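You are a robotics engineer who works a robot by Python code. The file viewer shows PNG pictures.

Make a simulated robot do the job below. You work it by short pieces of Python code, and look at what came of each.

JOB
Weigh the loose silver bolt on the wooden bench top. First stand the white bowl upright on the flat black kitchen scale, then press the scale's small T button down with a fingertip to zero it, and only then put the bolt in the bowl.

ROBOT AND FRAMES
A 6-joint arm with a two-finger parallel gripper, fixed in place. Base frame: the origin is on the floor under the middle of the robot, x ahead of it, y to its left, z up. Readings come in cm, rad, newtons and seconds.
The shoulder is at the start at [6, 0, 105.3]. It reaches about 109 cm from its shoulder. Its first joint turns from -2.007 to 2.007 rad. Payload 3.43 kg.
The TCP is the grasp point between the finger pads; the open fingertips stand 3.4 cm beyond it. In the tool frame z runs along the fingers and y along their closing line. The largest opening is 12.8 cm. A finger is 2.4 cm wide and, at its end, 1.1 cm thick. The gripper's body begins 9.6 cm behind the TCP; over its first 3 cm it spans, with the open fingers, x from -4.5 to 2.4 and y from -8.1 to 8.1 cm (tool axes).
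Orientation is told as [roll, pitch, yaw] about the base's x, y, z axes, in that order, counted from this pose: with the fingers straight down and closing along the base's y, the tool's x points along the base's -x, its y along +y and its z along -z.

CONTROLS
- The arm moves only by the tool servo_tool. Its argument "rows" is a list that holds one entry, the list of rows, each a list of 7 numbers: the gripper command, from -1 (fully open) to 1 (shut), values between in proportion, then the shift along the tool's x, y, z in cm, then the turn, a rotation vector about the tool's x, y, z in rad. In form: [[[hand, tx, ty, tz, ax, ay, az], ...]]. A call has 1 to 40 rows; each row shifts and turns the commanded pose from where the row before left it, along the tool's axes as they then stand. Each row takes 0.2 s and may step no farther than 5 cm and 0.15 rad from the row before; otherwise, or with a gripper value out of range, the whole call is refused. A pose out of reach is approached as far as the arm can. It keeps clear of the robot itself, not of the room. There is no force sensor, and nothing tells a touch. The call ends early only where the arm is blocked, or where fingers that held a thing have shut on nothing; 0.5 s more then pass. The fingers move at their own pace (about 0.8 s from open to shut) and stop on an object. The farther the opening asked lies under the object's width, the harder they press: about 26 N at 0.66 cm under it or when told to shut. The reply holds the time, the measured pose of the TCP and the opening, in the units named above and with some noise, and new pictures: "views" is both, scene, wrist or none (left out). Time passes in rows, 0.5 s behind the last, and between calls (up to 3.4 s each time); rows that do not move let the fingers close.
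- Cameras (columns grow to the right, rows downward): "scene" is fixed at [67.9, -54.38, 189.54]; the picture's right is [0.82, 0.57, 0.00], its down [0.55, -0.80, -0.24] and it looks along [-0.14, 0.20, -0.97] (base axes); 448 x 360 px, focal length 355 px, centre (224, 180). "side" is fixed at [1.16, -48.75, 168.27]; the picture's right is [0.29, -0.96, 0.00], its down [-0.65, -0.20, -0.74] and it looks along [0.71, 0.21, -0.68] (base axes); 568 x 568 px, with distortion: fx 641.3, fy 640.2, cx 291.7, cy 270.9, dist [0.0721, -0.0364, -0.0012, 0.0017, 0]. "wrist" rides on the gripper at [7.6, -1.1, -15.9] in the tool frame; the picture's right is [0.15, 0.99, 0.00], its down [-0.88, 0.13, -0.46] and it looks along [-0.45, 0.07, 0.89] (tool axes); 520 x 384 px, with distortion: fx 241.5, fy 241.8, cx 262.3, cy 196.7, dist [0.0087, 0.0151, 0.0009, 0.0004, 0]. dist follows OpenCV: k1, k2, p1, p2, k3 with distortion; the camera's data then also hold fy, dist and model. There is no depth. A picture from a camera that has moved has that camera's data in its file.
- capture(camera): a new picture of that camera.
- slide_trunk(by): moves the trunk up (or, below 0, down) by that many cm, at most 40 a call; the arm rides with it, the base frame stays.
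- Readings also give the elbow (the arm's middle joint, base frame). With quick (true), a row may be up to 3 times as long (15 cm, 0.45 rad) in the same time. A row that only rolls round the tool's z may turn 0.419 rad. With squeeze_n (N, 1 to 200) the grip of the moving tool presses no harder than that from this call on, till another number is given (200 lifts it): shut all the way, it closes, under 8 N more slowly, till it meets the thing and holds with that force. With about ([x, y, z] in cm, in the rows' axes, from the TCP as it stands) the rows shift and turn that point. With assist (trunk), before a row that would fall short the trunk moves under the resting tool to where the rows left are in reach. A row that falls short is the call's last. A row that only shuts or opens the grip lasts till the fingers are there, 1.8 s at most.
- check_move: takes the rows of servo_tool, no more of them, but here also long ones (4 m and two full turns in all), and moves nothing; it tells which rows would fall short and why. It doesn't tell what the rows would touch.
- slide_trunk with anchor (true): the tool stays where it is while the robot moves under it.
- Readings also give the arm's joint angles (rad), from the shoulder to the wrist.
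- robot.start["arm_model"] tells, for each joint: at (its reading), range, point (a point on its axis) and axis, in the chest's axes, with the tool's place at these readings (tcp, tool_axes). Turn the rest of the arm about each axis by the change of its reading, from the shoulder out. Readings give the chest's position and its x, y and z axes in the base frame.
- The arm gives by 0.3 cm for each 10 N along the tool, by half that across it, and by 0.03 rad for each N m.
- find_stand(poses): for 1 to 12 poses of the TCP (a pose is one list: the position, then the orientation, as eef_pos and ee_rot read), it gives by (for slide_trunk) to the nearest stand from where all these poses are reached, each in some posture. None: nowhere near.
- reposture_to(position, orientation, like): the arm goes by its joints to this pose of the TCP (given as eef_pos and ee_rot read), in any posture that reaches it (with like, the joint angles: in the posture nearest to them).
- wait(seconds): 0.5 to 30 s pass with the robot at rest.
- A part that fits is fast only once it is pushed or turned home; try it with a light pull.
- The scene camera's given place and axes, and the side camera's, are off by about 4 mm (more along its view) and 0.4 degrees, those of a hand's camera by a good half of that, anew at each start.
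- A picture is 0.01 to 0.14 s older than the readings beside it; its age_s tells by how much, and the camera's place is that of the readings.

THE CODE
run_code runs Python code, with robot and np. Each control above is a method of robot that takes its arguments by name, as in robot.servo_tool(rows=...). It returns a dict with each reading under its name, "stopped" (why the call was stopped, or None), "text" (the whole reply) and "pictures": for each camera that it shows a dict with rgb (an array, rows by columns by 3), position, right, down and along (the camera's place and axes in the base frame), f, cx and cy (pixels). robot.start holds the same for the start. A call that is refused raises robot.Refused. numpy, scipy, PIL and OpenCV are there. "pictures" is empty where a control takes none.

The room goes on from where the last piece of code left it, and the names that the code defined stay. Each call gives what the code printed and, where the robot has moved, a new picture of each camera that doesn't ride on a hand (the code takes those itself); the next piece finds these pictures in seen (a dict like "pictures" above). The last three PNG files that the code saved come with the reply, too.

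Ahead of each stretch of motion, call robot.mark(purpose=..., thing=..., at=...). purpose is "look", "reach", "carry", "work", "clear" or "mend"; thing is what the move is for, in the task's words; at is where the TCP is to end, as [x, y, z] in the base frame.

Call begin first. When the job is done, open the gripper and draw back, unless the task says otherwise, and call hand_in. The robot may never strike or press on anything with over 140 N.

Request:
begin()

```text
The code runs in /workdir/runs/start0.
time_s: 0.0
eef_pos: [44.61, -17.82, 123.7]
ee_rot: [-0.002, -0.001, 0.0]
grip_width: 12.81
joint angles: [0.433, -0.089, 0.0, 1.735, 0.0, 1.496, -0.433]
elbow: [6.55, -0.06, 147.46]
trunk travel left (down, up): [-56.8, 22.2]
chest position: [6.05, 0.02, 105.67]
chest axes: [[1.0, 0.0002, 0.0], [-0.0002, 1.0, 0.0], [0.0, 0.0, 1.0]]
at 0 s; pictures: scene, side
```

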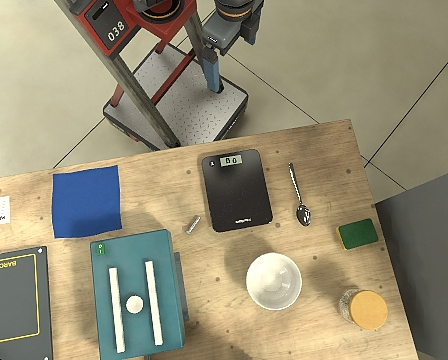

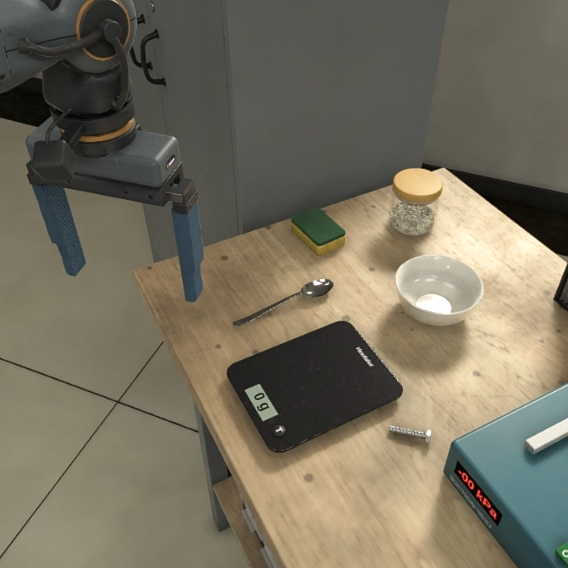

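```python
from PIL import Image
import cv2
print(robot.start.keys())
print(robot.start['text'])
print(robot.start['arm_model'])
P={}
for c in ['scene','side','wrist']:
    r=robot.capture(camera=c)
    P[c]=r['pictures'][c]
    print(c,{k:v for k,v in P[c].items() if k!='rgb'})
    im=Image.fromarray(P[c]['rgb'])
    s=3 if c=='scene' else 2
    im.resize((im.width*s,im.height*s),Image.BICUBIC).save(f'{c}0.png')
```

```text
dict_keys(['stopped', 'text', 'time_s', 'eef_pos', 'ee_rot', 'grip_width', 'joint angles', 'elbow', 'trunk travel left (down, up)', 'chest position', 'chest axes', 'pictures', 'arm_model'])
time_s: 0.0
eef_pos: [44.61, -17.82, 123.7]
ee_rot: [-0.002, -0.001, 0.0]
grip_width: 12.81
joint angles: [0.433, -0.089, 0.0, 1.735, 0.0, 1.496, -0.433]
elbow: [6.55, -0.06, 147.46]
trunk travel left (down, up): [-56.8, 22.2]
chest position: [6.05, 0.02, 105.67]
chest axes: [[1.0, 0.0002, 0.0], [-0.0002, 1.0, 0.0], [0.0, 0.0, 1.0]]
{'at': [0.43319, -0.08919, 0.0, 1.73468, 0.0, 1.49592, -0.43337], 'range': [[-1.95477, 1.95477], [-0.31416, 2.70526], [0.0, 0.0], [0.03491, 2.56563], [-2.86234, 2.86234], [-2.00713, 2.00713], [-3.00197, 3.00197]], 'point': [[0.0, 0.0, -10.39], [0.0, 0.0, -0.39], [-1.02, 0.47, 12.16], [0.32, -0.14, 41.81], [12.76, -5.9, 44.9], [38.61, -17.86, 42.77], [38.61, -17.86, 35.77]], 'axis': [[0.0, 0.0, -1.0], [0.4198, 0.9076, 0.0], [0.0, 0.0, 0.0], [0.4198, 0.9076, 0.0], [0.9051, -0.4186, -0.0747], [0.4198, 0.9076, -0.0001], [0.0, -0.0001, -1.0]], 'slides': [False, False, False, False, False, False, False], 'tcp': [38.61, -17.86, 17.67], 'tool_axes': [[-1.0, -0.0002, 0.0], [-0.0002, 1.0, -0.0001], [0.0, -0.0001, -1.0]]}
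scene {'position': array([ 67.9 , -54.38, 189.54]), 'right': array([0.8224, 0.5689, 0.    ]), 'down': array([ 0.5524, -0.7986, -0.2388]), 'along': array([-0.1358,  0.1964, -0.9711]), 'f': 354.7, 'cx': 224.0, 'cy': 180.0, 'age_s': 0.107}
side {'position': array([  1.16, -48.75, 168.27]), 'right': array([ 0.2896, -0.9572,  0.    ]), 'down': array([-0.6462, -0.1955, -0.7377]), 'along': array([ 0.7061,  0.2136, -0.6751]), 'f': 641.3, 'cx': 291.7, 'cy': 270.9, 'fy': 640.2, 'dist': array([ 0.0721, -0.0364, -0.0012,  0.0017,  0.    ]), 'model': 'radial', 'age_s': 0.079}
wrist {'position': array([ 37.03, -18.86, 139.8 ]), 'right': array([-0.1467,  0.9892, -0.0016]), 'down': array([0.8803, 0.1313, 0.4559]), 'along': array([ 0.4512,  0.0654, -0.89  ]), 'f': 241.5, 'cx': 262.3, 'cy': 196.7, 'fy': 241.8, 'dist': array([0.0087, 0.0151, 0.0009, 0.0004, 0.    ]), 'model': 'radial', 'age_s': 0.097}
at 0 s; pictures: scene0.png, side0.png, wrist0.png
```

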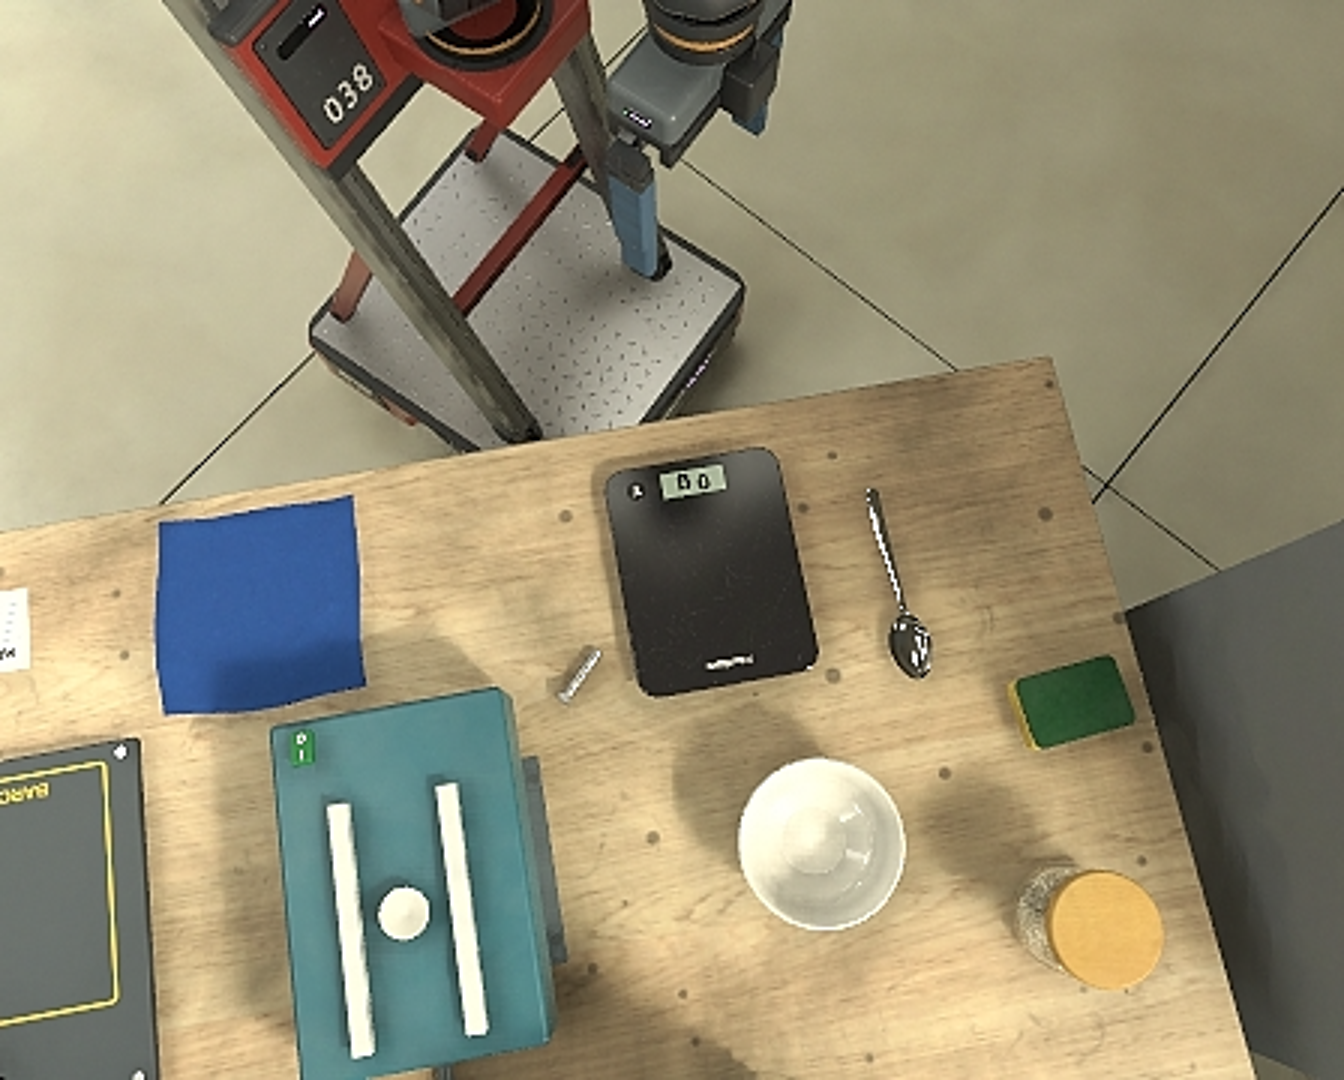

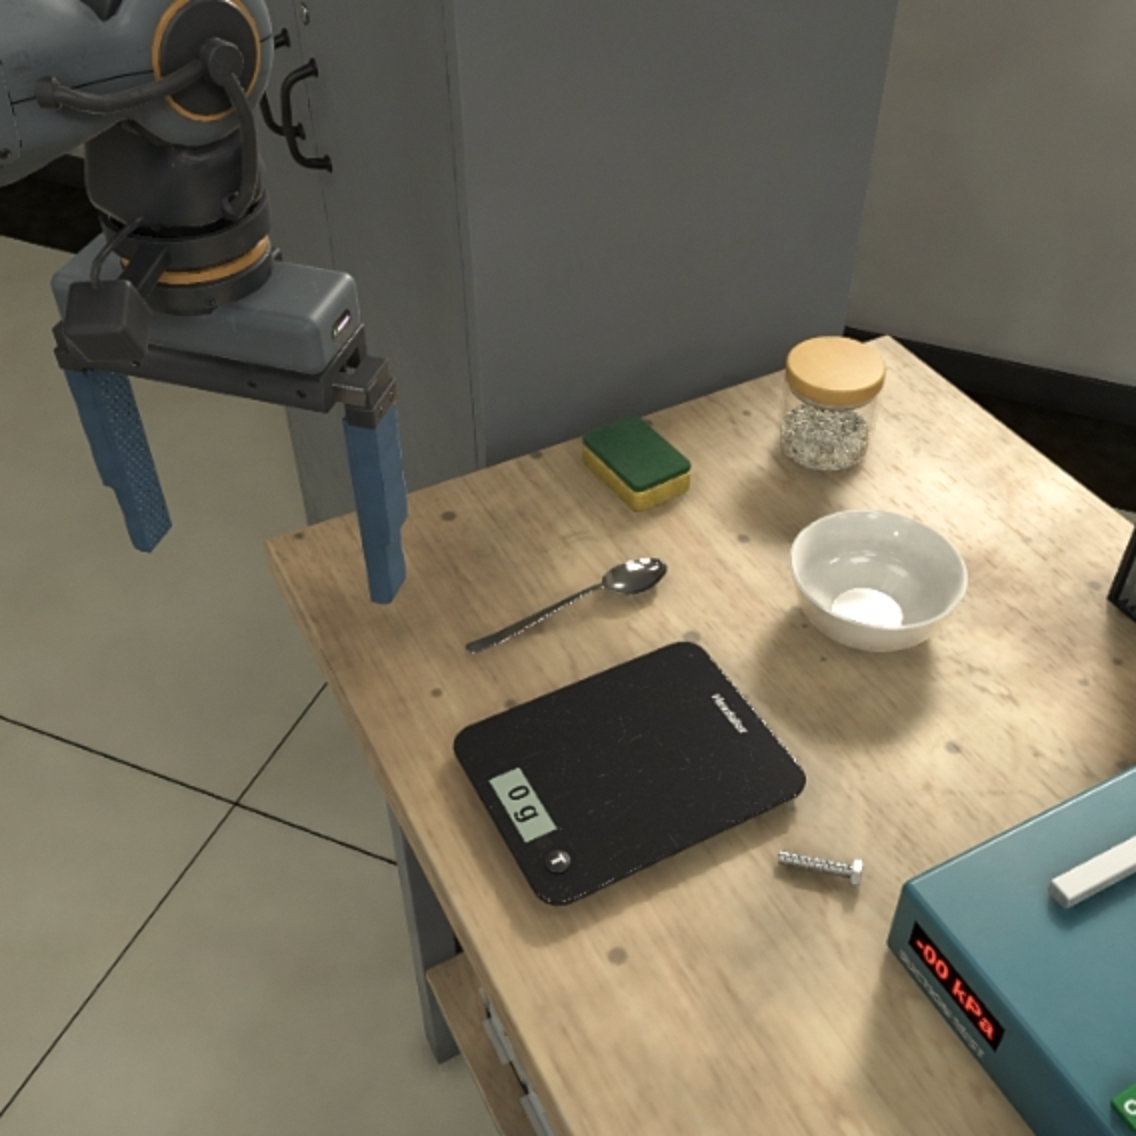

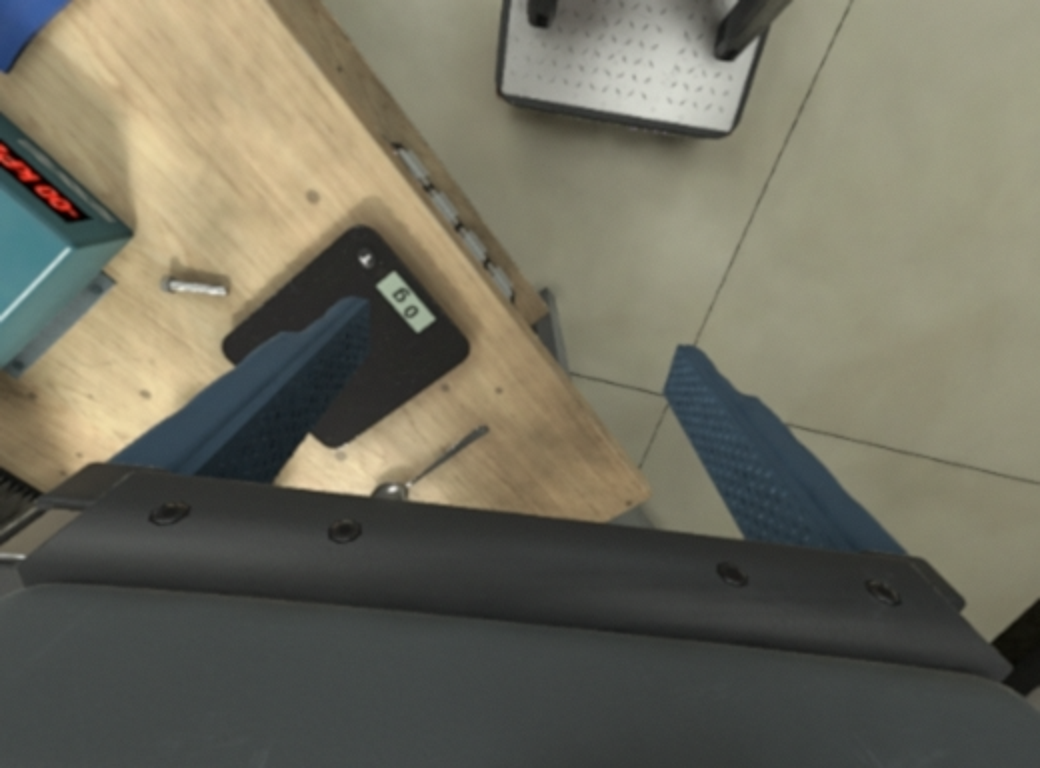

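```python
def cap(c,n=8):
    ps=[robot.capture(camera=c)['pictures'][c] for _ in range(n)]
    p=dict(ps[0]); p['rgb']=np.mean([q['rgb'].astype(float) for q in ps],0).round().astype(np.uint8)
    for k in ['position','right','down','along']:
        p[k]=np.mean([q[k] for q in ps],0)
    return p
def K(p): return np.array([[p['f'],0,p['cx']],[0,p.get('fy',p['f']),p['cy']],[0,0,1.]])
def Rc(p): return np.array([p['right'],p['down'],p['along']])
def ray(p,uv):
    x=cv2.undistortPoints(np.array([[uv]],float),K(p),np.array(p.get('dist',np.zeros(5)),float))[0,0]
    d=Rc(p).T@np.array([x[0],x[1],1]); return d/np.linalg.norm(d)
def proj(p,X):
    X=np.atleast_2d(X).astype(float)
    c=(X-p['position'])@Rc(p).T
    return cv2.projectPoints(c,np.zeros(3),np.zeros(3),K(p),np.array(p.get('dist',np.zeros(5)),float))[0][:,0]
def onz(p,uv,z):
    d=ray(p,uv); return p['position']+d*(z-p['position'][2])/d[2]
def tri(obs):
    A=np.zeros((3,3));b=np.zeros(3)
    for p,uv in obs:
        d=ray(p,uv);M=np.eye(3)-np.outer(d,d);A+=M;b+=M@p['position']
    X=np.linalg.solve(A,b)
    return X,[np.round(proj(p,X)[0]-uv,1) for p,uv in obs]
from PIL import ImageDraw
def crop(p,box,s,name,pts=None,gain=1,grid=10):
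    x0,y0,x1,y1=box
    a=p['rgb']
    if gain!=1: a=(255*(a/255.)**(1/gain)).astype(np.uint8)
    im=Image.fromarray(a).crop(box).resize(((x1-x0)*s,(y1-y0)*s),Image.BICUBIC)
    d=ImageDraw.Draw(im)
    for x in range(-(-x0//grid)*grid,x1,grid):
        X=(x-x0+.5)*s; d.line([X,0,X,8],fill='red'); d.text((X+2,8),str(x),fill='red')
    for y in range(-(-y0//grid)*grid,y1,grid):
        Y=(y-y0+.5)*s; d.line([0,Y,8,Y],fill='red'); d.text((10,Y-4),str(y),fill='red')
    if pts is not None:
        for u,v in pts:
            X=(u-x0+.5)*s;Y=(v-y0+.5)*s; d.ellipse([X-1.5,Y-1.5,X+1.5,Y+1.5],fill='red')
    im.save(name)
for c in P: P[c]=cap(c)
crop(P['scene'],(170,135,320,320),6,'a.png')
crop(P['side'],(215,240,495,495),4,'b.png')
crop(P['wrist'],(50,80,270,260),5,'c.png')
```

```text
at 0 s; pictures: a.png, b.png, c.png
```

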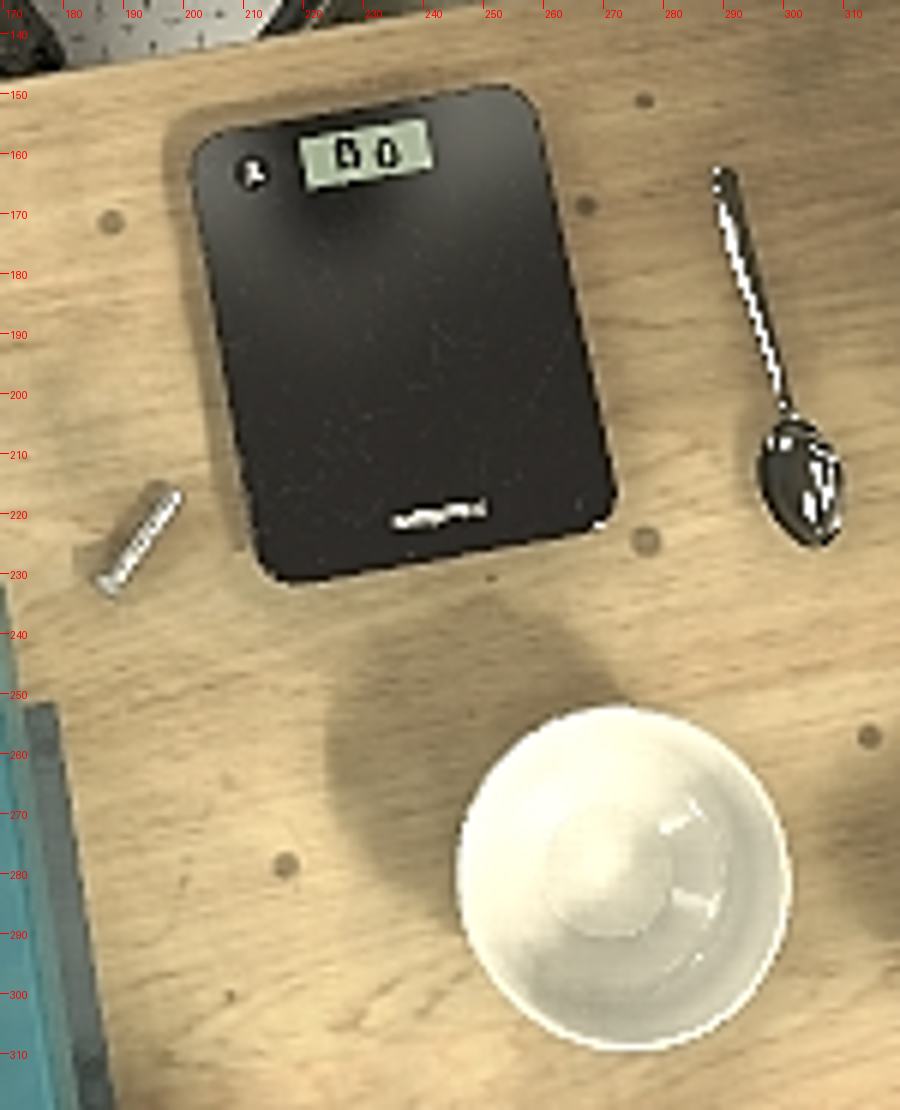

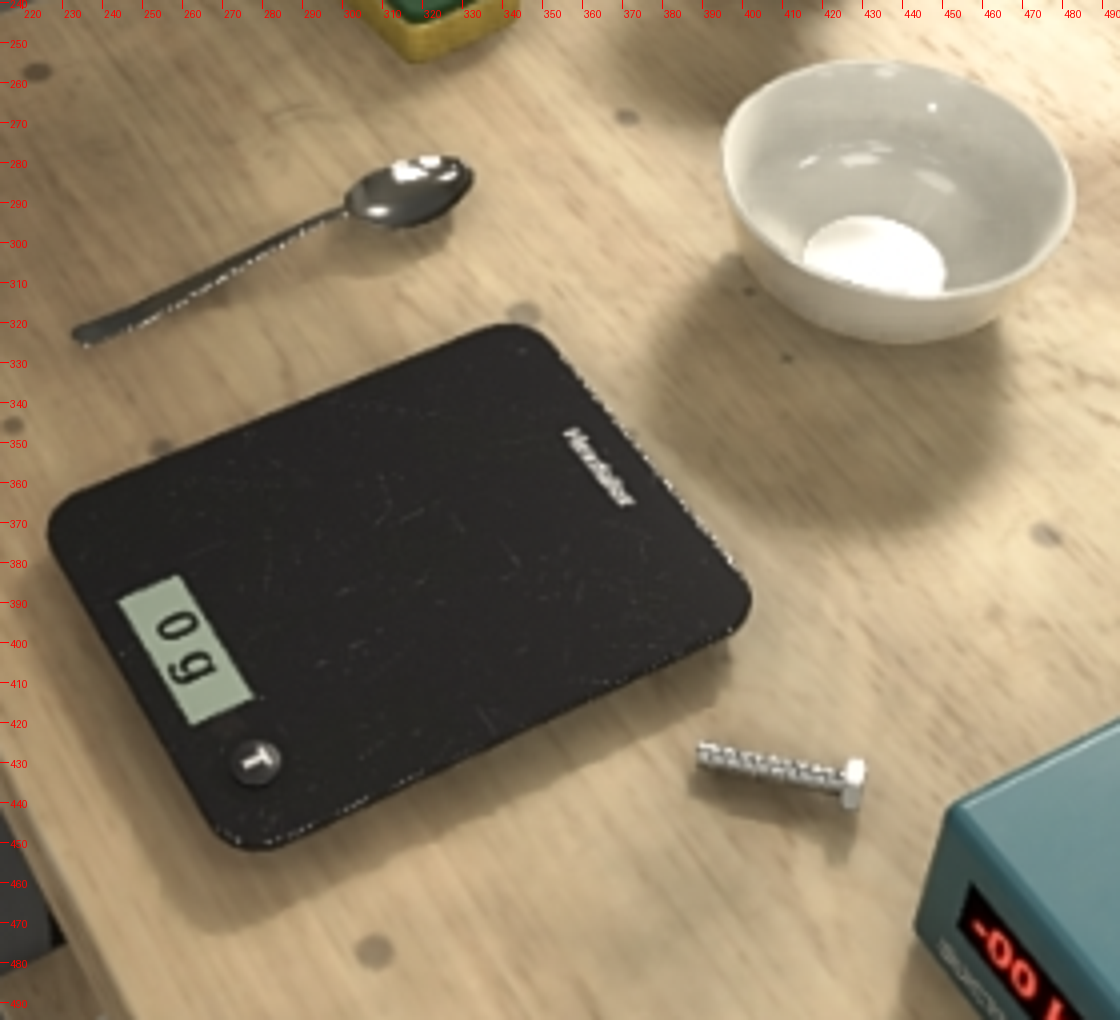

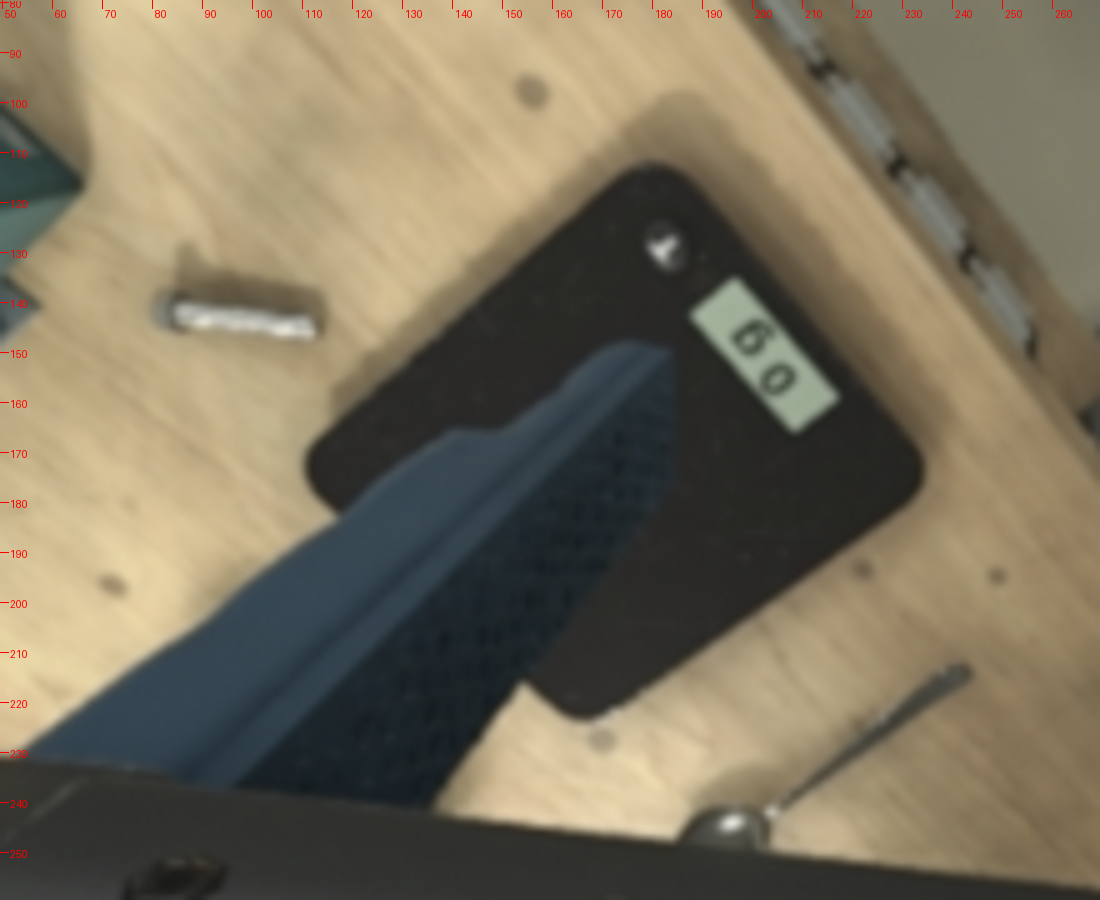

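```python
A=lambda x,y:(170+x/6-.5,135+y/6-.5)
B=lambda x,y:(215+x/4-.5,240+y/4-.5)
C=lambda x,y:(50+x/5-.5,80+y/5-.5)
F={'k1':dict(scene=A(111,222),side=B(374,951),wrist=C(532,91)),
'k2':dict(scene=A(644,101),side=B(13,425),wrist=C(997,576)),
'k3':dict(scene=A(646,541),side=B(523,314),wrist=C(601,739)),
'k4':dict(scene=A(286,865),side=B(1046,534),wrist=C(112,585)),
'k5':dict(scene=A(869,736),side=B(627,117)),
'k6':dict(scene=A(585,206),side=B(162,447),wrist=C(862,570)),
'T':dict(scene=A(253,173),side=B(257,760),wrist=C(664,247)),
'd1':dict(scene=A(299,139),side=B(193,725),wrist=C(735,276)),
'd2':dict(scene=A(427,119),side=B(118,601),wrist=C(841,397)),
'd3':dict(scene=A(435,169),side=B(179,574),wrist=C(796,435)),
'd4':dict(scene=A(307,191),side=B(255,698),wrist=C(689,315)),
'btip':dict(scene=A(177,493),side=B(697,754),wrist=C(319,326)),
'bhead':dict(scene=A(104,591),side=B(864,785),wrist=C(156,312)),
'logo':dict(scene=A(440,515),side=B(599,467)),
}
for k,o in F.items():
    X,e=tri([(P[c],uv) for c,uv in o.items()]); print(k,X.round(2),e)
```

```text
k1 [ 44.14 -38.1   90.85] [array([ 0.3, -0.4]), array([1. , 0.4]), array([-0.1, -0. ])]
k2 [ 61.86 -18.33  90.8 ] [array([ 0.3, -0.5]), array([1.1, 0.6]), array([0. , 0.2])]
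k3 [ 73.5  -36.31  90.86] [array([ 0.4, -0.7]), array([1.3, 0.8]), array([-0. ,  0.3])]
k4 [ 68.09 -57.71  90.96] [array([ 0.4, -0.5]), array([1.1, 0.6]), array([-0.1,  0.2])]
k5 [ 86.58 -38.    91.01] [array([ 0.5, -0.7]), array([1.3, 0.4])]
k6 [ 62.4  -24.41  90.91] [array([ 0.4, -0.7]), array([1.3, 0.7]), array([-0. ,  0.2])]
T [ 48.72 -32.65  92.83] [array([ 0.3, -0.4]), array([1. , 0.4]), array([-0.,  0.])]
d1 [ 49.51 -30.01  92.64] [array([ 0.2, -0.3]), array([0.6, 0.5]), array([-0.1,  0.2])]
d2 [ 53.9  -25.65  92.39] [array([ 0.1, -0.4]), array([0.7, 0.5]), array([-0. ,  0.3])]
d3 [ 55.68 -27.43  92.45] [array([ 0.5, -0.5]), array([1. , 0.4]), array([-0.2, -0.2])]
d4 [ 51.29 -31.79  92.53] [array([ 0.5, -0.6]), array([1.3, 0.5]), array([-0.1, -0.1])]
btip [ 54.42 -46.93  91.24] [array([ 0.4, -0.5]), array([1.1, 0.6]), array([-0.1,  0.1])]
bhead [ 54.42 -52.57  92.07] [array([ 0.3, -0.3]), array([ 1.1, -0.1]), array([ 0.1, -0.3])]
logo [ 65.06 -41.07  92.56] [array([ 0.3, -0.3]), array([0.7, 0.2])]
at 0 s; pictures: none, as the robot has not moved
```

```python
crop(P['scene'],(238,245,310,317),14,'a.png')
crop(P['side'],(385,245,495,335),10,'b.png')
```

```text
at 0 s; pictures: a.png, b.png
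```

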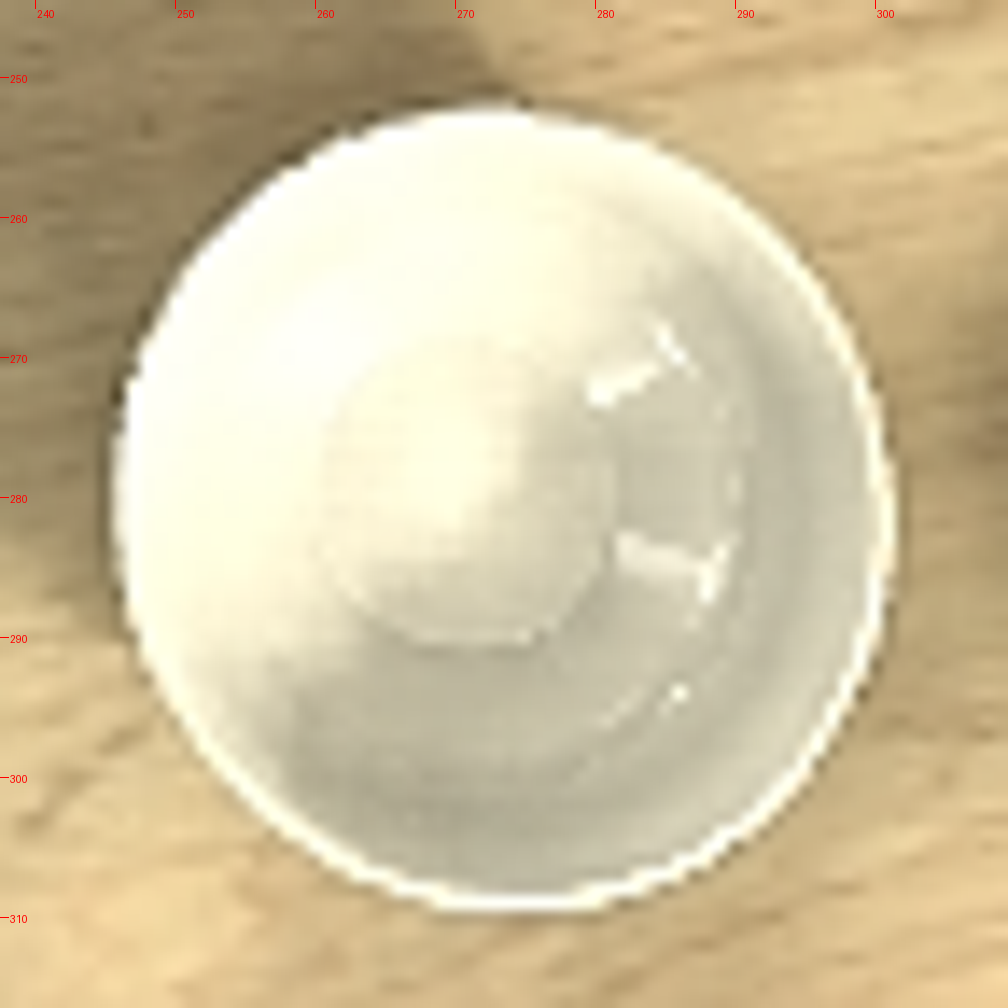

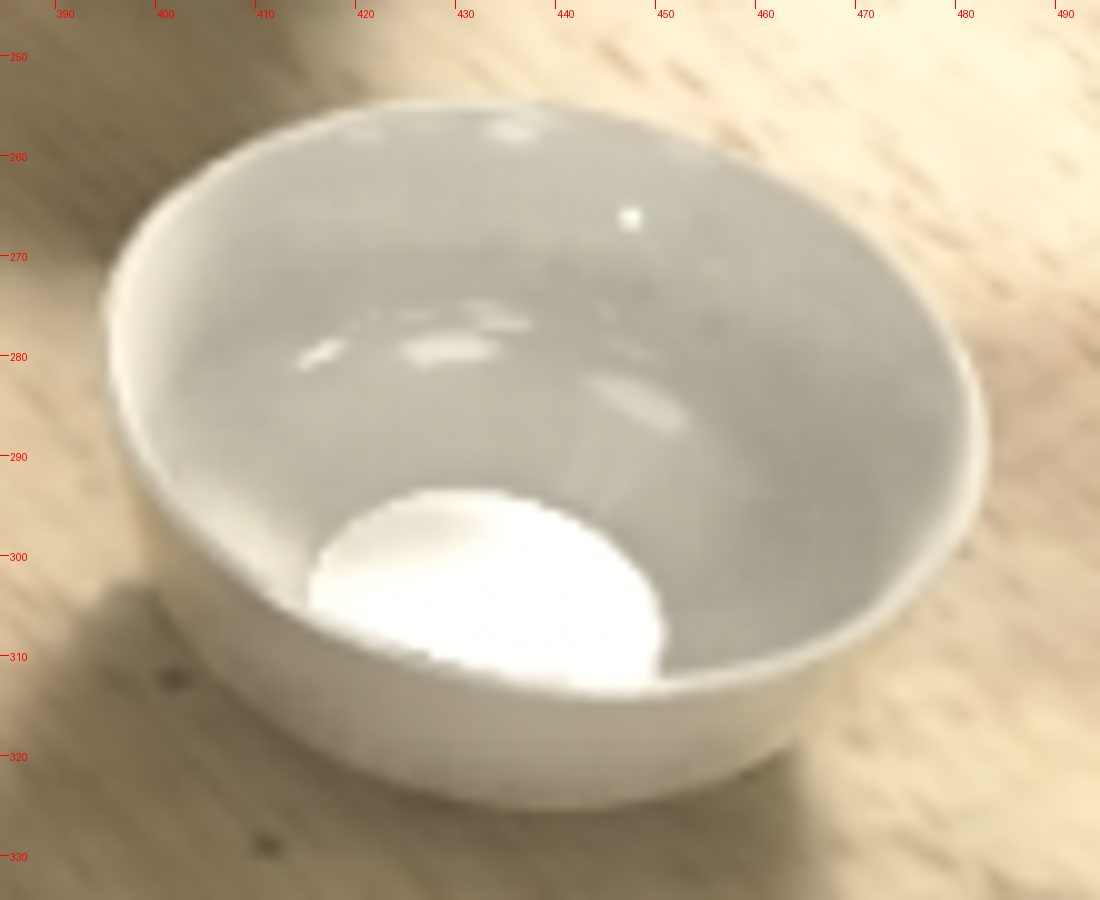

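```python
from scipy.optimize import least_squares
a=lambda x,y:(238+x/14-.5,245+y/14-.5)
b=lambda x,y:(385+x/10-.5,245+y/10-.5)
sc=[a(*q) for q in [(490,106),(113,490),(520,912),(896,520),(225,220),(235,795),(790,790),(780,225),(640,140),(140,360),(145,660),(370,885),(680,878),(865,670),(865,365)]]
sd=[b(*q) for q in [(450,98),(103,320),(991,440),(620,700),(300,122),(170,192),(620,114),(780,173),(900,265),(965,535),(880,620),(760,680),(450,675),(300,617),(160,505)]]
def fitc(obs,x0):
    def res(x):
        return [np.linalg.norm(onz(p,uv,x[2])[:2]-x[:2])-x[3] for p,uv in obs]
    r=least_squares(res,x0); return r.x.round(2),np.round(r.fun,2)
print(fitc([(P['scene'],np.add(u,[.4,-.6])) for u in sc]+[(P['side'],np.add(u,[1.2,.6])) for u in sd],[79,-50,96,7]))
sc2=[a(*q) for q in [(470,338),(320,490),(470,648),(620,495),(365,610),(575,600),(570,380)]]
sd2=[b(*q) for q in [(308,595),(350,523),(460,488),(570,515),(640,570),(666,635)]]
print(fitc([(P['scene'],np.add(u,[.4,-.6])) for u in sc2]+[(P['side'],np.add(u,[1.2,.6])) for u in sd2],[79,-50,92,3]))
# scale outline
for q in [(200,230),(250,510),(330,582),(570,537),(605,440),(550,160),(470,89),(250,123)]:
    print(onz(P['scene'],np.add(A(*q),[.4,-.5]),92.5).round(2))
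for q in [(90,488),(470,330),(560,355),(735,570),(720,642),(300,841),(205,815),(60,562)]:
    print(onz(P['side'],np.add(B(*q),[1,.5]),92.5).round(2))
# teal box top corner, jar
print(tri([(P['scene'],(500/3,687/3)),(P['side'],B(953,803))]))
print(onz(P['side'],B(917,930),90.9))
print(tri([(P['scene'],(1106/3,929/3)),(P['side'],(836/2,364/2))]))
```

```text
(array([ 79.99, -49.75,  96.77,   7.  ]), array([-0.  ,  0.04, -0.03,  0.04, -0.01,  0.04, -0.05,  0.12, -0.07,
       -0.03,  0.05,  0.02,  0.03, -0.03,  0.03, -0.02, -0.06,  0.05,
        0.07, -0.01,  0.01,  0.01,  0.01, -0.06, -0.02, -0.11,  0.01,
       -0.02, -0.01, -0.  ]))
(array([ 80.  , -49.72,  91.5 ,   2.87]), array([-0.03, -0.07, -0.02,  0.03,  0.08, -0.08,  0.02,  0.05, -0.04,
        0.03, -0.01, -0.01,  0.04]))
[ 48.22 -36.26  92.5 ]
[ 57.79 -45.75  92.5 ]
[ 62.66 -46.37  92.5 ]
[ 70.5  -38.47  92.5 ]
[ 69.38 -33.8   92.5 ]
[ 59.92 -23.98  92.5 ]
[ 54.81 -23.18  92.5 ]
[ 47.11 -30.59  92.5 ]
[ 58.48 -22.92  92.5 ]
[ 70.55 -34.69  92.5 ]
[ 70.27 -38.44  92.5 ]
[ 61.74 -46.87  92.5 ]
[ 58.41 -46.9   92.5 ]
[ 46.34 -34.9   92.5 ]
[ 46.36 -31.55  92.5 ]
[ 54.88 -23.08  92.5 ]
(array([ 50.36700466, -54.8935494 ,  98.03828073]), [array([ 0.1, -0.1]), array([0.2, 0. ])])
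[ 50.1614995  -54.87808822  90.9       ]
(array([101.65121938, -42.69770115, 100.63000694]), [array([ 0.5, -0.8]), array([1.2, 0.3])])
at 0 s; pictures: none, as the robot has not moved
```

```python
bc=np.array([80.0,-49.75])
sil=[b(*q) for q in [(112,420),(128,480),(143,550),(165,605),(200,660),(250,712),(330,762),(430,797),(550,812),(660,800),(740,775),(800,738),(850,680),(880,635)]]
import matplotlib
```

```text
Traceback (most recent call last):
  File "code6", line 4, in <module>
    import matplotlib
ModuleNotFoundError: No module named 'matplotlib'
at 0 s; pictures: none, as the robot has not moved
```

```python
bc=np.array([80.0,-49.75])
sil=[b(*q) for q in [(112,420),(128,480),(143,550),(165,605),(200,660),(250,712),(330,762),(430,797),(550,812),(660,800),(740,775),(800,738),(850,680),(880,635)]]
for z in np.arange(96.8,90.8,-0.4):
    rs=[np.linalg.norm(onz(P['side'],np.add(u,[1.2,.6]),z)[:2]-bc) for u in sil]
    print(round(z,1),round(min(rs),2),np.argmin(rs))
p=cap('side',24)
q=dict(p); f=p['rgb'].astype(float); g=(f[...,0]-f[...,2])/(f.sum(2)+1); q['rgb']=np.repeat(np.clip(g*1500,0,255).astype(np.uint8)[...,None],3,2)
crop(q,(385,245,495,335),10,'b.png',pts=sil)
crop(p,(15,160,225,320),5,'a.png',gain=1.5)
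```

```text
96.8 6.99 0
96.4 6.86 0
96.0 6.72 13
95.6 6.56 13
95.2 6.41 13
94.8 6.29 13
94.4 6.2 13
94.0 6.13 13
93.6 6.02 12
93.2 5.93 12
92.8 5.71 9
92.4 5.38 8
92.0 5.01 8
91.6 4.63 7
91.2 4.24 7
at 0 s; pictures: b.png, a.png
```

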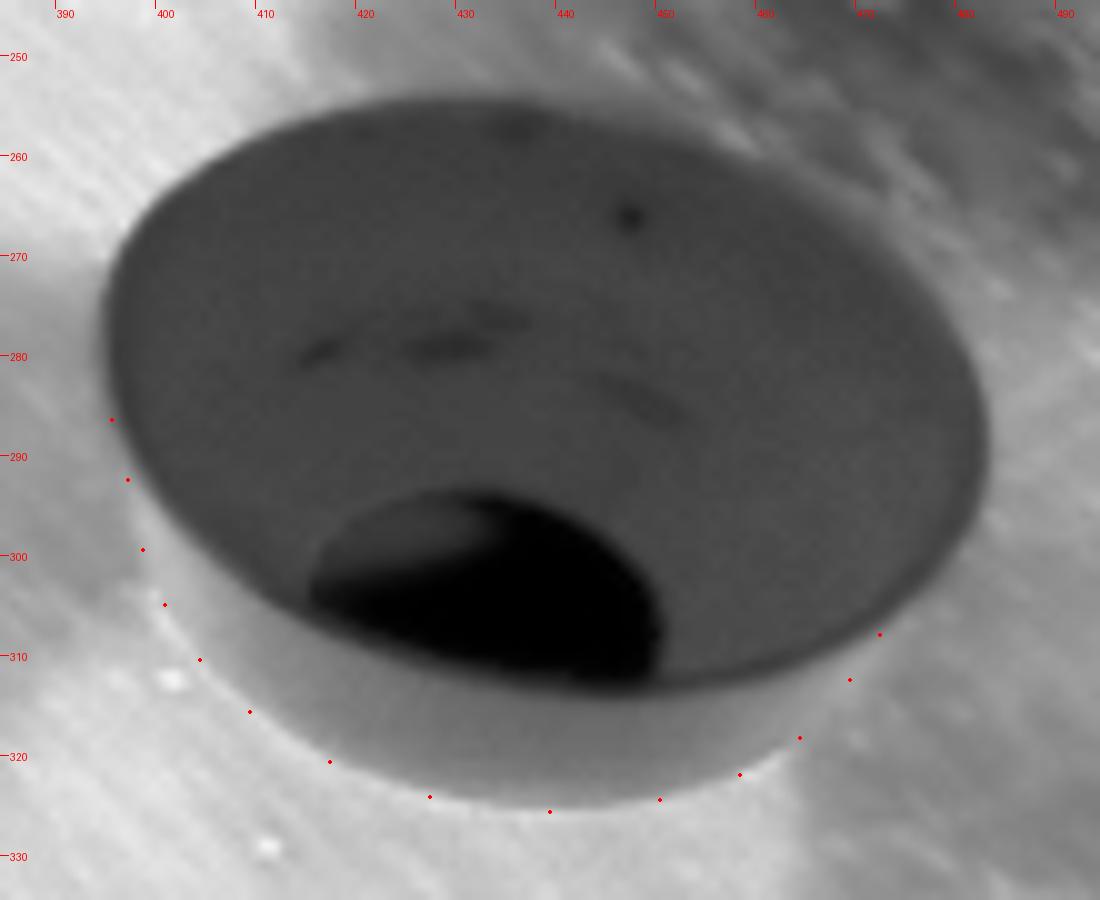

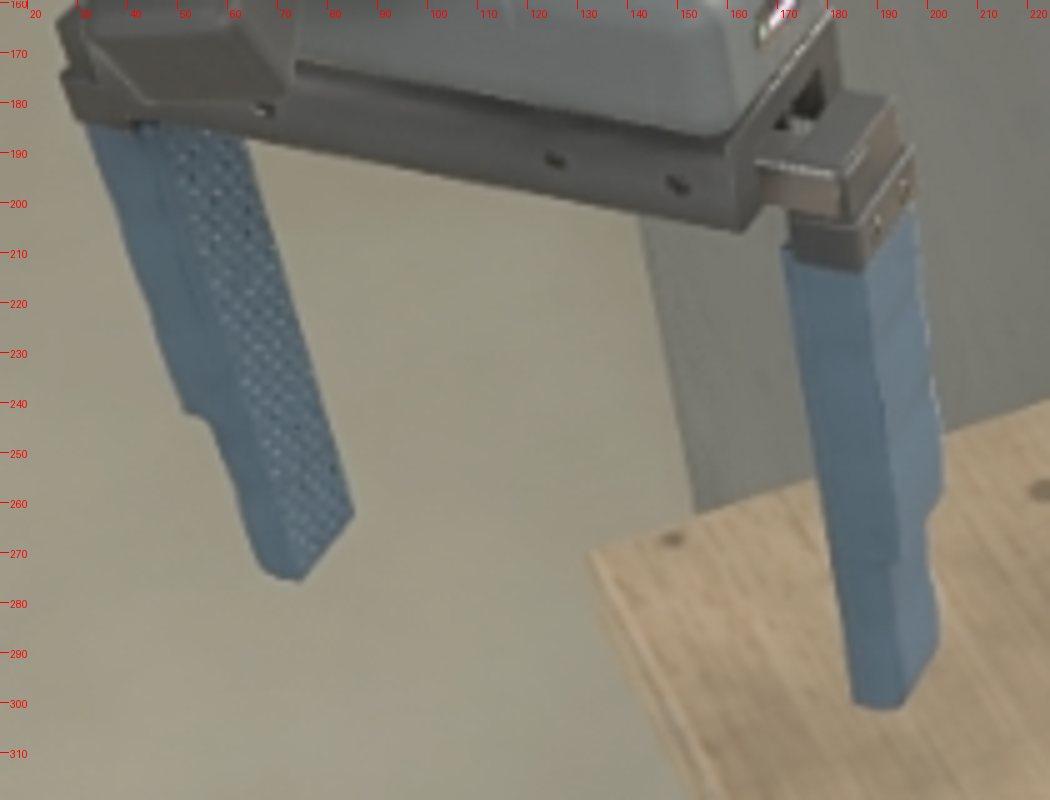

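```python
from scipy.spatial.transform import Rotation as Ro, Slerp
R0=np.diag([-1.,1,-1])
def RR(rpy): return Ro.from_euler('xyz',rpy).as_matrix()@R0
def G(w): return float(np.clip(1-2*w/12.8,-1,1))
cur=dict(p=np.array([44.66,-17.83,123.7]),R=RR([0,0,0]),w=12.8)
def bez(ctrl,n=400):
    t=np.linspace(0,1,n)[:,None]; pts=[np.array(c,float)[None]*np.ones_like(t) for c in ctrl]
    while len(pts)>1: pts=[(1-t)*pts[i]+t*pts[i+1] for i in range(len(pts)-1)]
    return pts[0]
def plan(ctrl,R1=None,w=None,v=4.0,av=0.13,rspan=(0,1),wspan=(0,1),nmin=3,start=None):
    s0=start or cur
    R1=s0['R'] if R1 is None else R1; w=s0['w'] if w is None else w
    path=bez([s0['p']]+list(ctrl)); L=np.r_[0,np.cumsum(np.linalg.norm(np.diff(path,axis=0),axis=1))]
    sl=Slerp([0,1],Ro.from_matrix([s0['R'],R1]))
    for n in range(nmin,41):
        t=(np.arange(n)+.5)/n; vel=np.sin(np.pi/2*np.clip(np.minimum(t,1-t)/.35,0,1)); s=np.cumsum(vel)/vel.sum()
        rows=[];p=s0['p'];R=s0['R'];ps=[]
        for si in s:
            q=np.array([np.interp(si*L[-1],L,path[:,k]) for k in range(3)])
            Rn=sl(np.clip((si-rspan[0])/(rspan[1]-rspan[0]),0,1)).as_matrix()
            ww=s0['w']+(w-s0['w'])*np.clip((si-wspan[0])/(wspan[1]-wspan[0]),0,1)
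            rows.append([G(ww),*(R.T@(q-p)),*Ro.from_matrix(R.T@Rn).as_rotvec()]);p=q;R=Rn;ps.append(q)
        r=np.array(rows)
        if np.linalg.norm(r[:,1:4],axis=1).max()<=v and np.linalg.norm(r[:,4:],axis=1).max()<=av: break
    return r.tolist(),dict(p=p,R=R,w=w),np.array(ps)
def run(rows,end,**kw):
    global cur,last
    last=robot.servo_tool(rows=[rows],**kw); cur=end
    print('stopped',last['stopped'],'t',last['time_s'],'pos',last['eef_pos'],'aim',end['p'].round(2),'rot',last['ee_rot'],'aim',Ro.from_matrix(end['R']@R0).as_euler('xyz').round(3),'w',last['grip_width'],'q',last['joint angles'],'chest',last['chest position'])
    return last
yaw=np.radians(50);tl=np.radians(18)
n=np.array([-np.sin(yaw),np.cos(yaw),0])
Rb=RR([-tl,0,yaw])
tip=np.r_[bc,94.3]+5.98*n
pg=tip-3.4*Rb[:,2]; pre=pg-7.5*Rb[:,2]
print(pg,pre)
rows,end,ps=plan([pre-12*Rb[:,2],pre],Rb,4.5)
print(len(rows)); print(robot.check_move(rows=[rows+[[G(4.5),0,0,7.5,0,0,0]]])['text'])
print(robot.find_stand(poses=[[*pg,-tl,0,yaw],[*pre,-tl,0,yaw],[54.6,-31.7,99.2,-tl,0,yaw],[48.7,-32.65,96,0,0,yaw],[54.4,-50,94.5,0,0,1.57],[60,-36.2,97.5,0,0,1.57]])['text'])
tips=np.array([[44.66+sx*1.2,-17.83+sy*6.4,123.7-3.4] for sx in(-1,1) for sy in (-1,1)])
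crop(p,(15,160,225,320),5,'a.png',gain=1.5,pts=proj(p,tips))
crop(P['wrist'],(130,120,400,260),4,'b.png',gain=1.5,pts=proj(P['wrist'],tips))
```

```text
[ 74.61420368 -45.23078029  97.53359216] [ 72.83879804 -43.74103808 104.66651603]
15
every row is in reach
by: 0.0
at 0 s; pictures: scene, side, a.png, b.png
```

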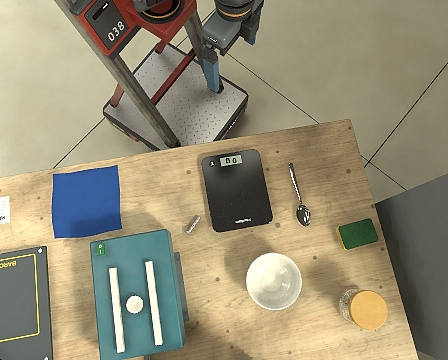

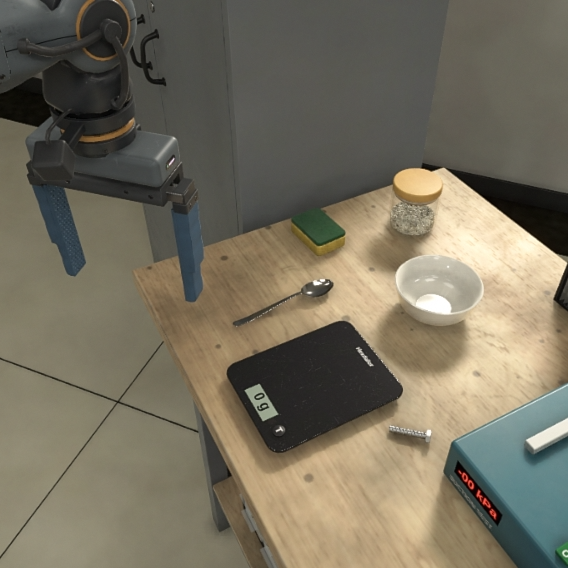

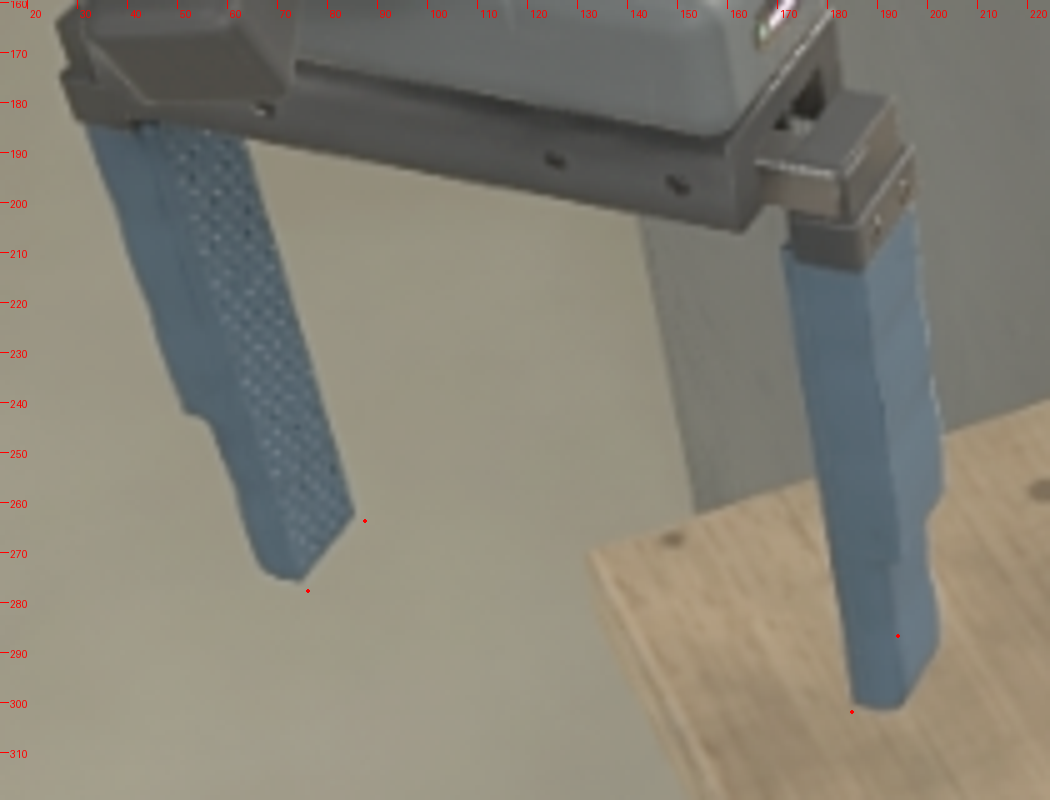

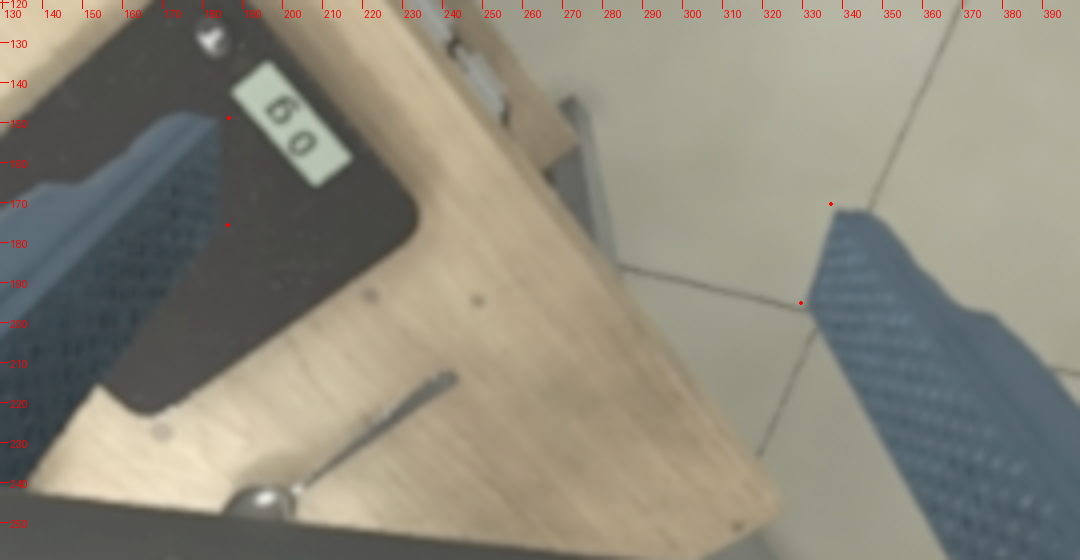

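```python
robot.mark(purpose='reach',thing='white bowl',at=pg.tolist())
run(rows,end)
W1=cap('wrist')
th=np.linspace(0,2*np.pi,48,endpoint=False)
def circ(c,z,r): return np.c_[c[0]+r*np.cos(th),c[1]+r*np.sin(th),z+0*th]
crop(W1,(0,0,520,384),2,'a.png',pts=proj(W1,np.r_[circ(bc,96.77,7),circ(bc,91.5,2.87)]),grid=20)
```

```text
stopped None t 4.2 pos [72.8, -43.64, 104.58] aim [ 72.84 -43.74 104.67] rot [-0.314, -0.002, 0.872] aim [-0.314  0.     0.873] w 4.56 q [0.567, 0.707, 0.0, 1.115, -0.045, 1.007, -1.422] chest [6.06, 0.01, 105.67]
at 4 s; pictures: scene, side, a.png
```

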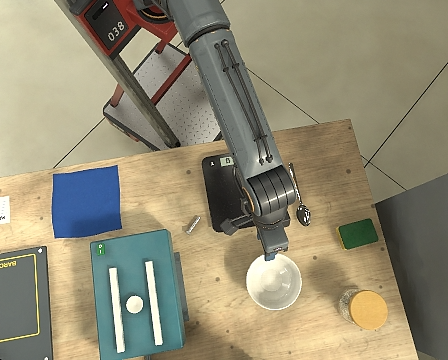

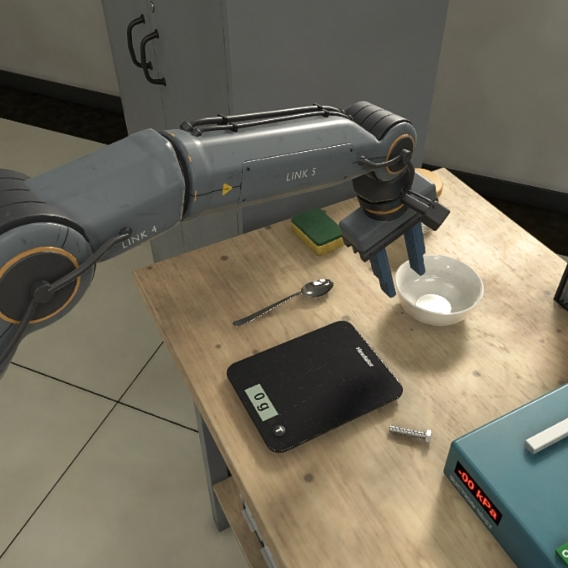

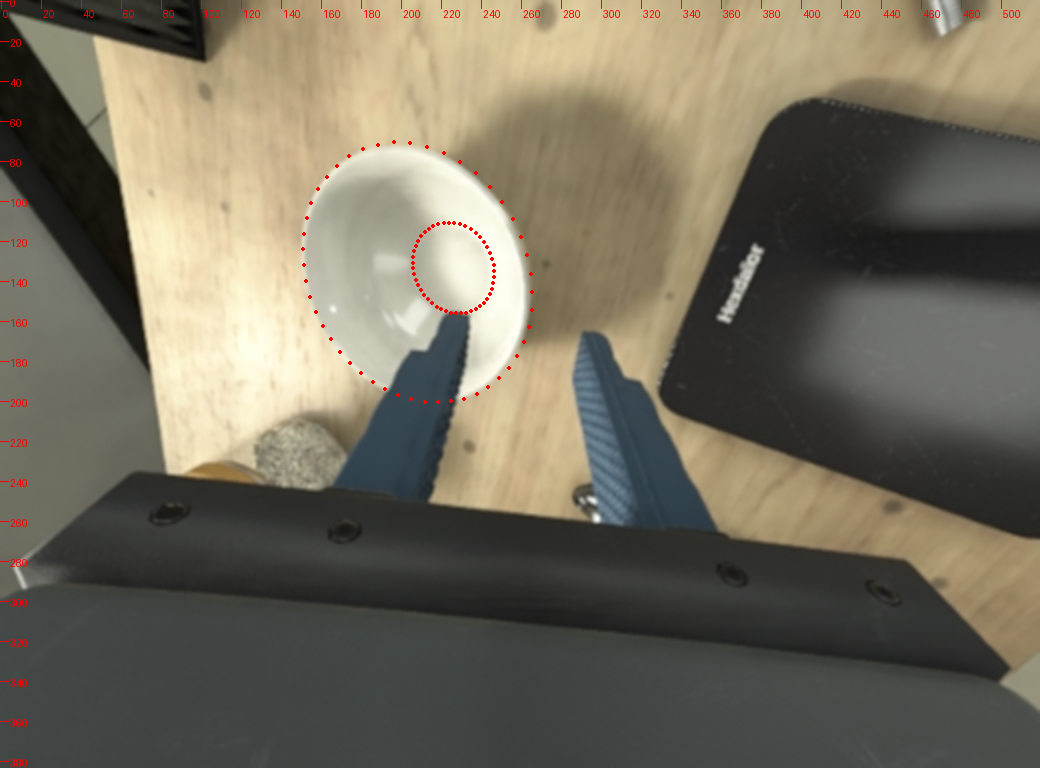

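```python
rows,end,ps=plan([pg],None,2.6,v=2.0,wspan=(.3,1))
rows+=[[G(1.6),0,0,0,0,0,0],[1,0,0,0,0,0,0]]; end['w']=0
run(rows,end)
W2=cap('wrist');S2=cap('side')
crop(W2,(80,40,380,270),4,'a.png',pts=proj(W2,np.r_[circ(bc,96.77,7),circ(bc,91.5,2.87)]),grid=20)
crop(S2,(370,220,500,340),8,'b.png',pts=proj(S2,np.r_[circ(bc,96.77,7),circ(bc,91.5,2.87)])-[1.2,.6])
```

```text
stopped None t 6.3 pos [74.52, -45.36, 97.34] aim [ 74.61 -45.23  97.53] rot [-0.313, 0.002, 0.873] aim [-0.314  0.     0.873] w 0.59 q [0.572, 0.82, 0.0, 1.089, -0.049, 0.922, -1.422] chest [6.06, 0.01, 105.67]
at 6 s; pictures: scene, side, a.png, b.png
```

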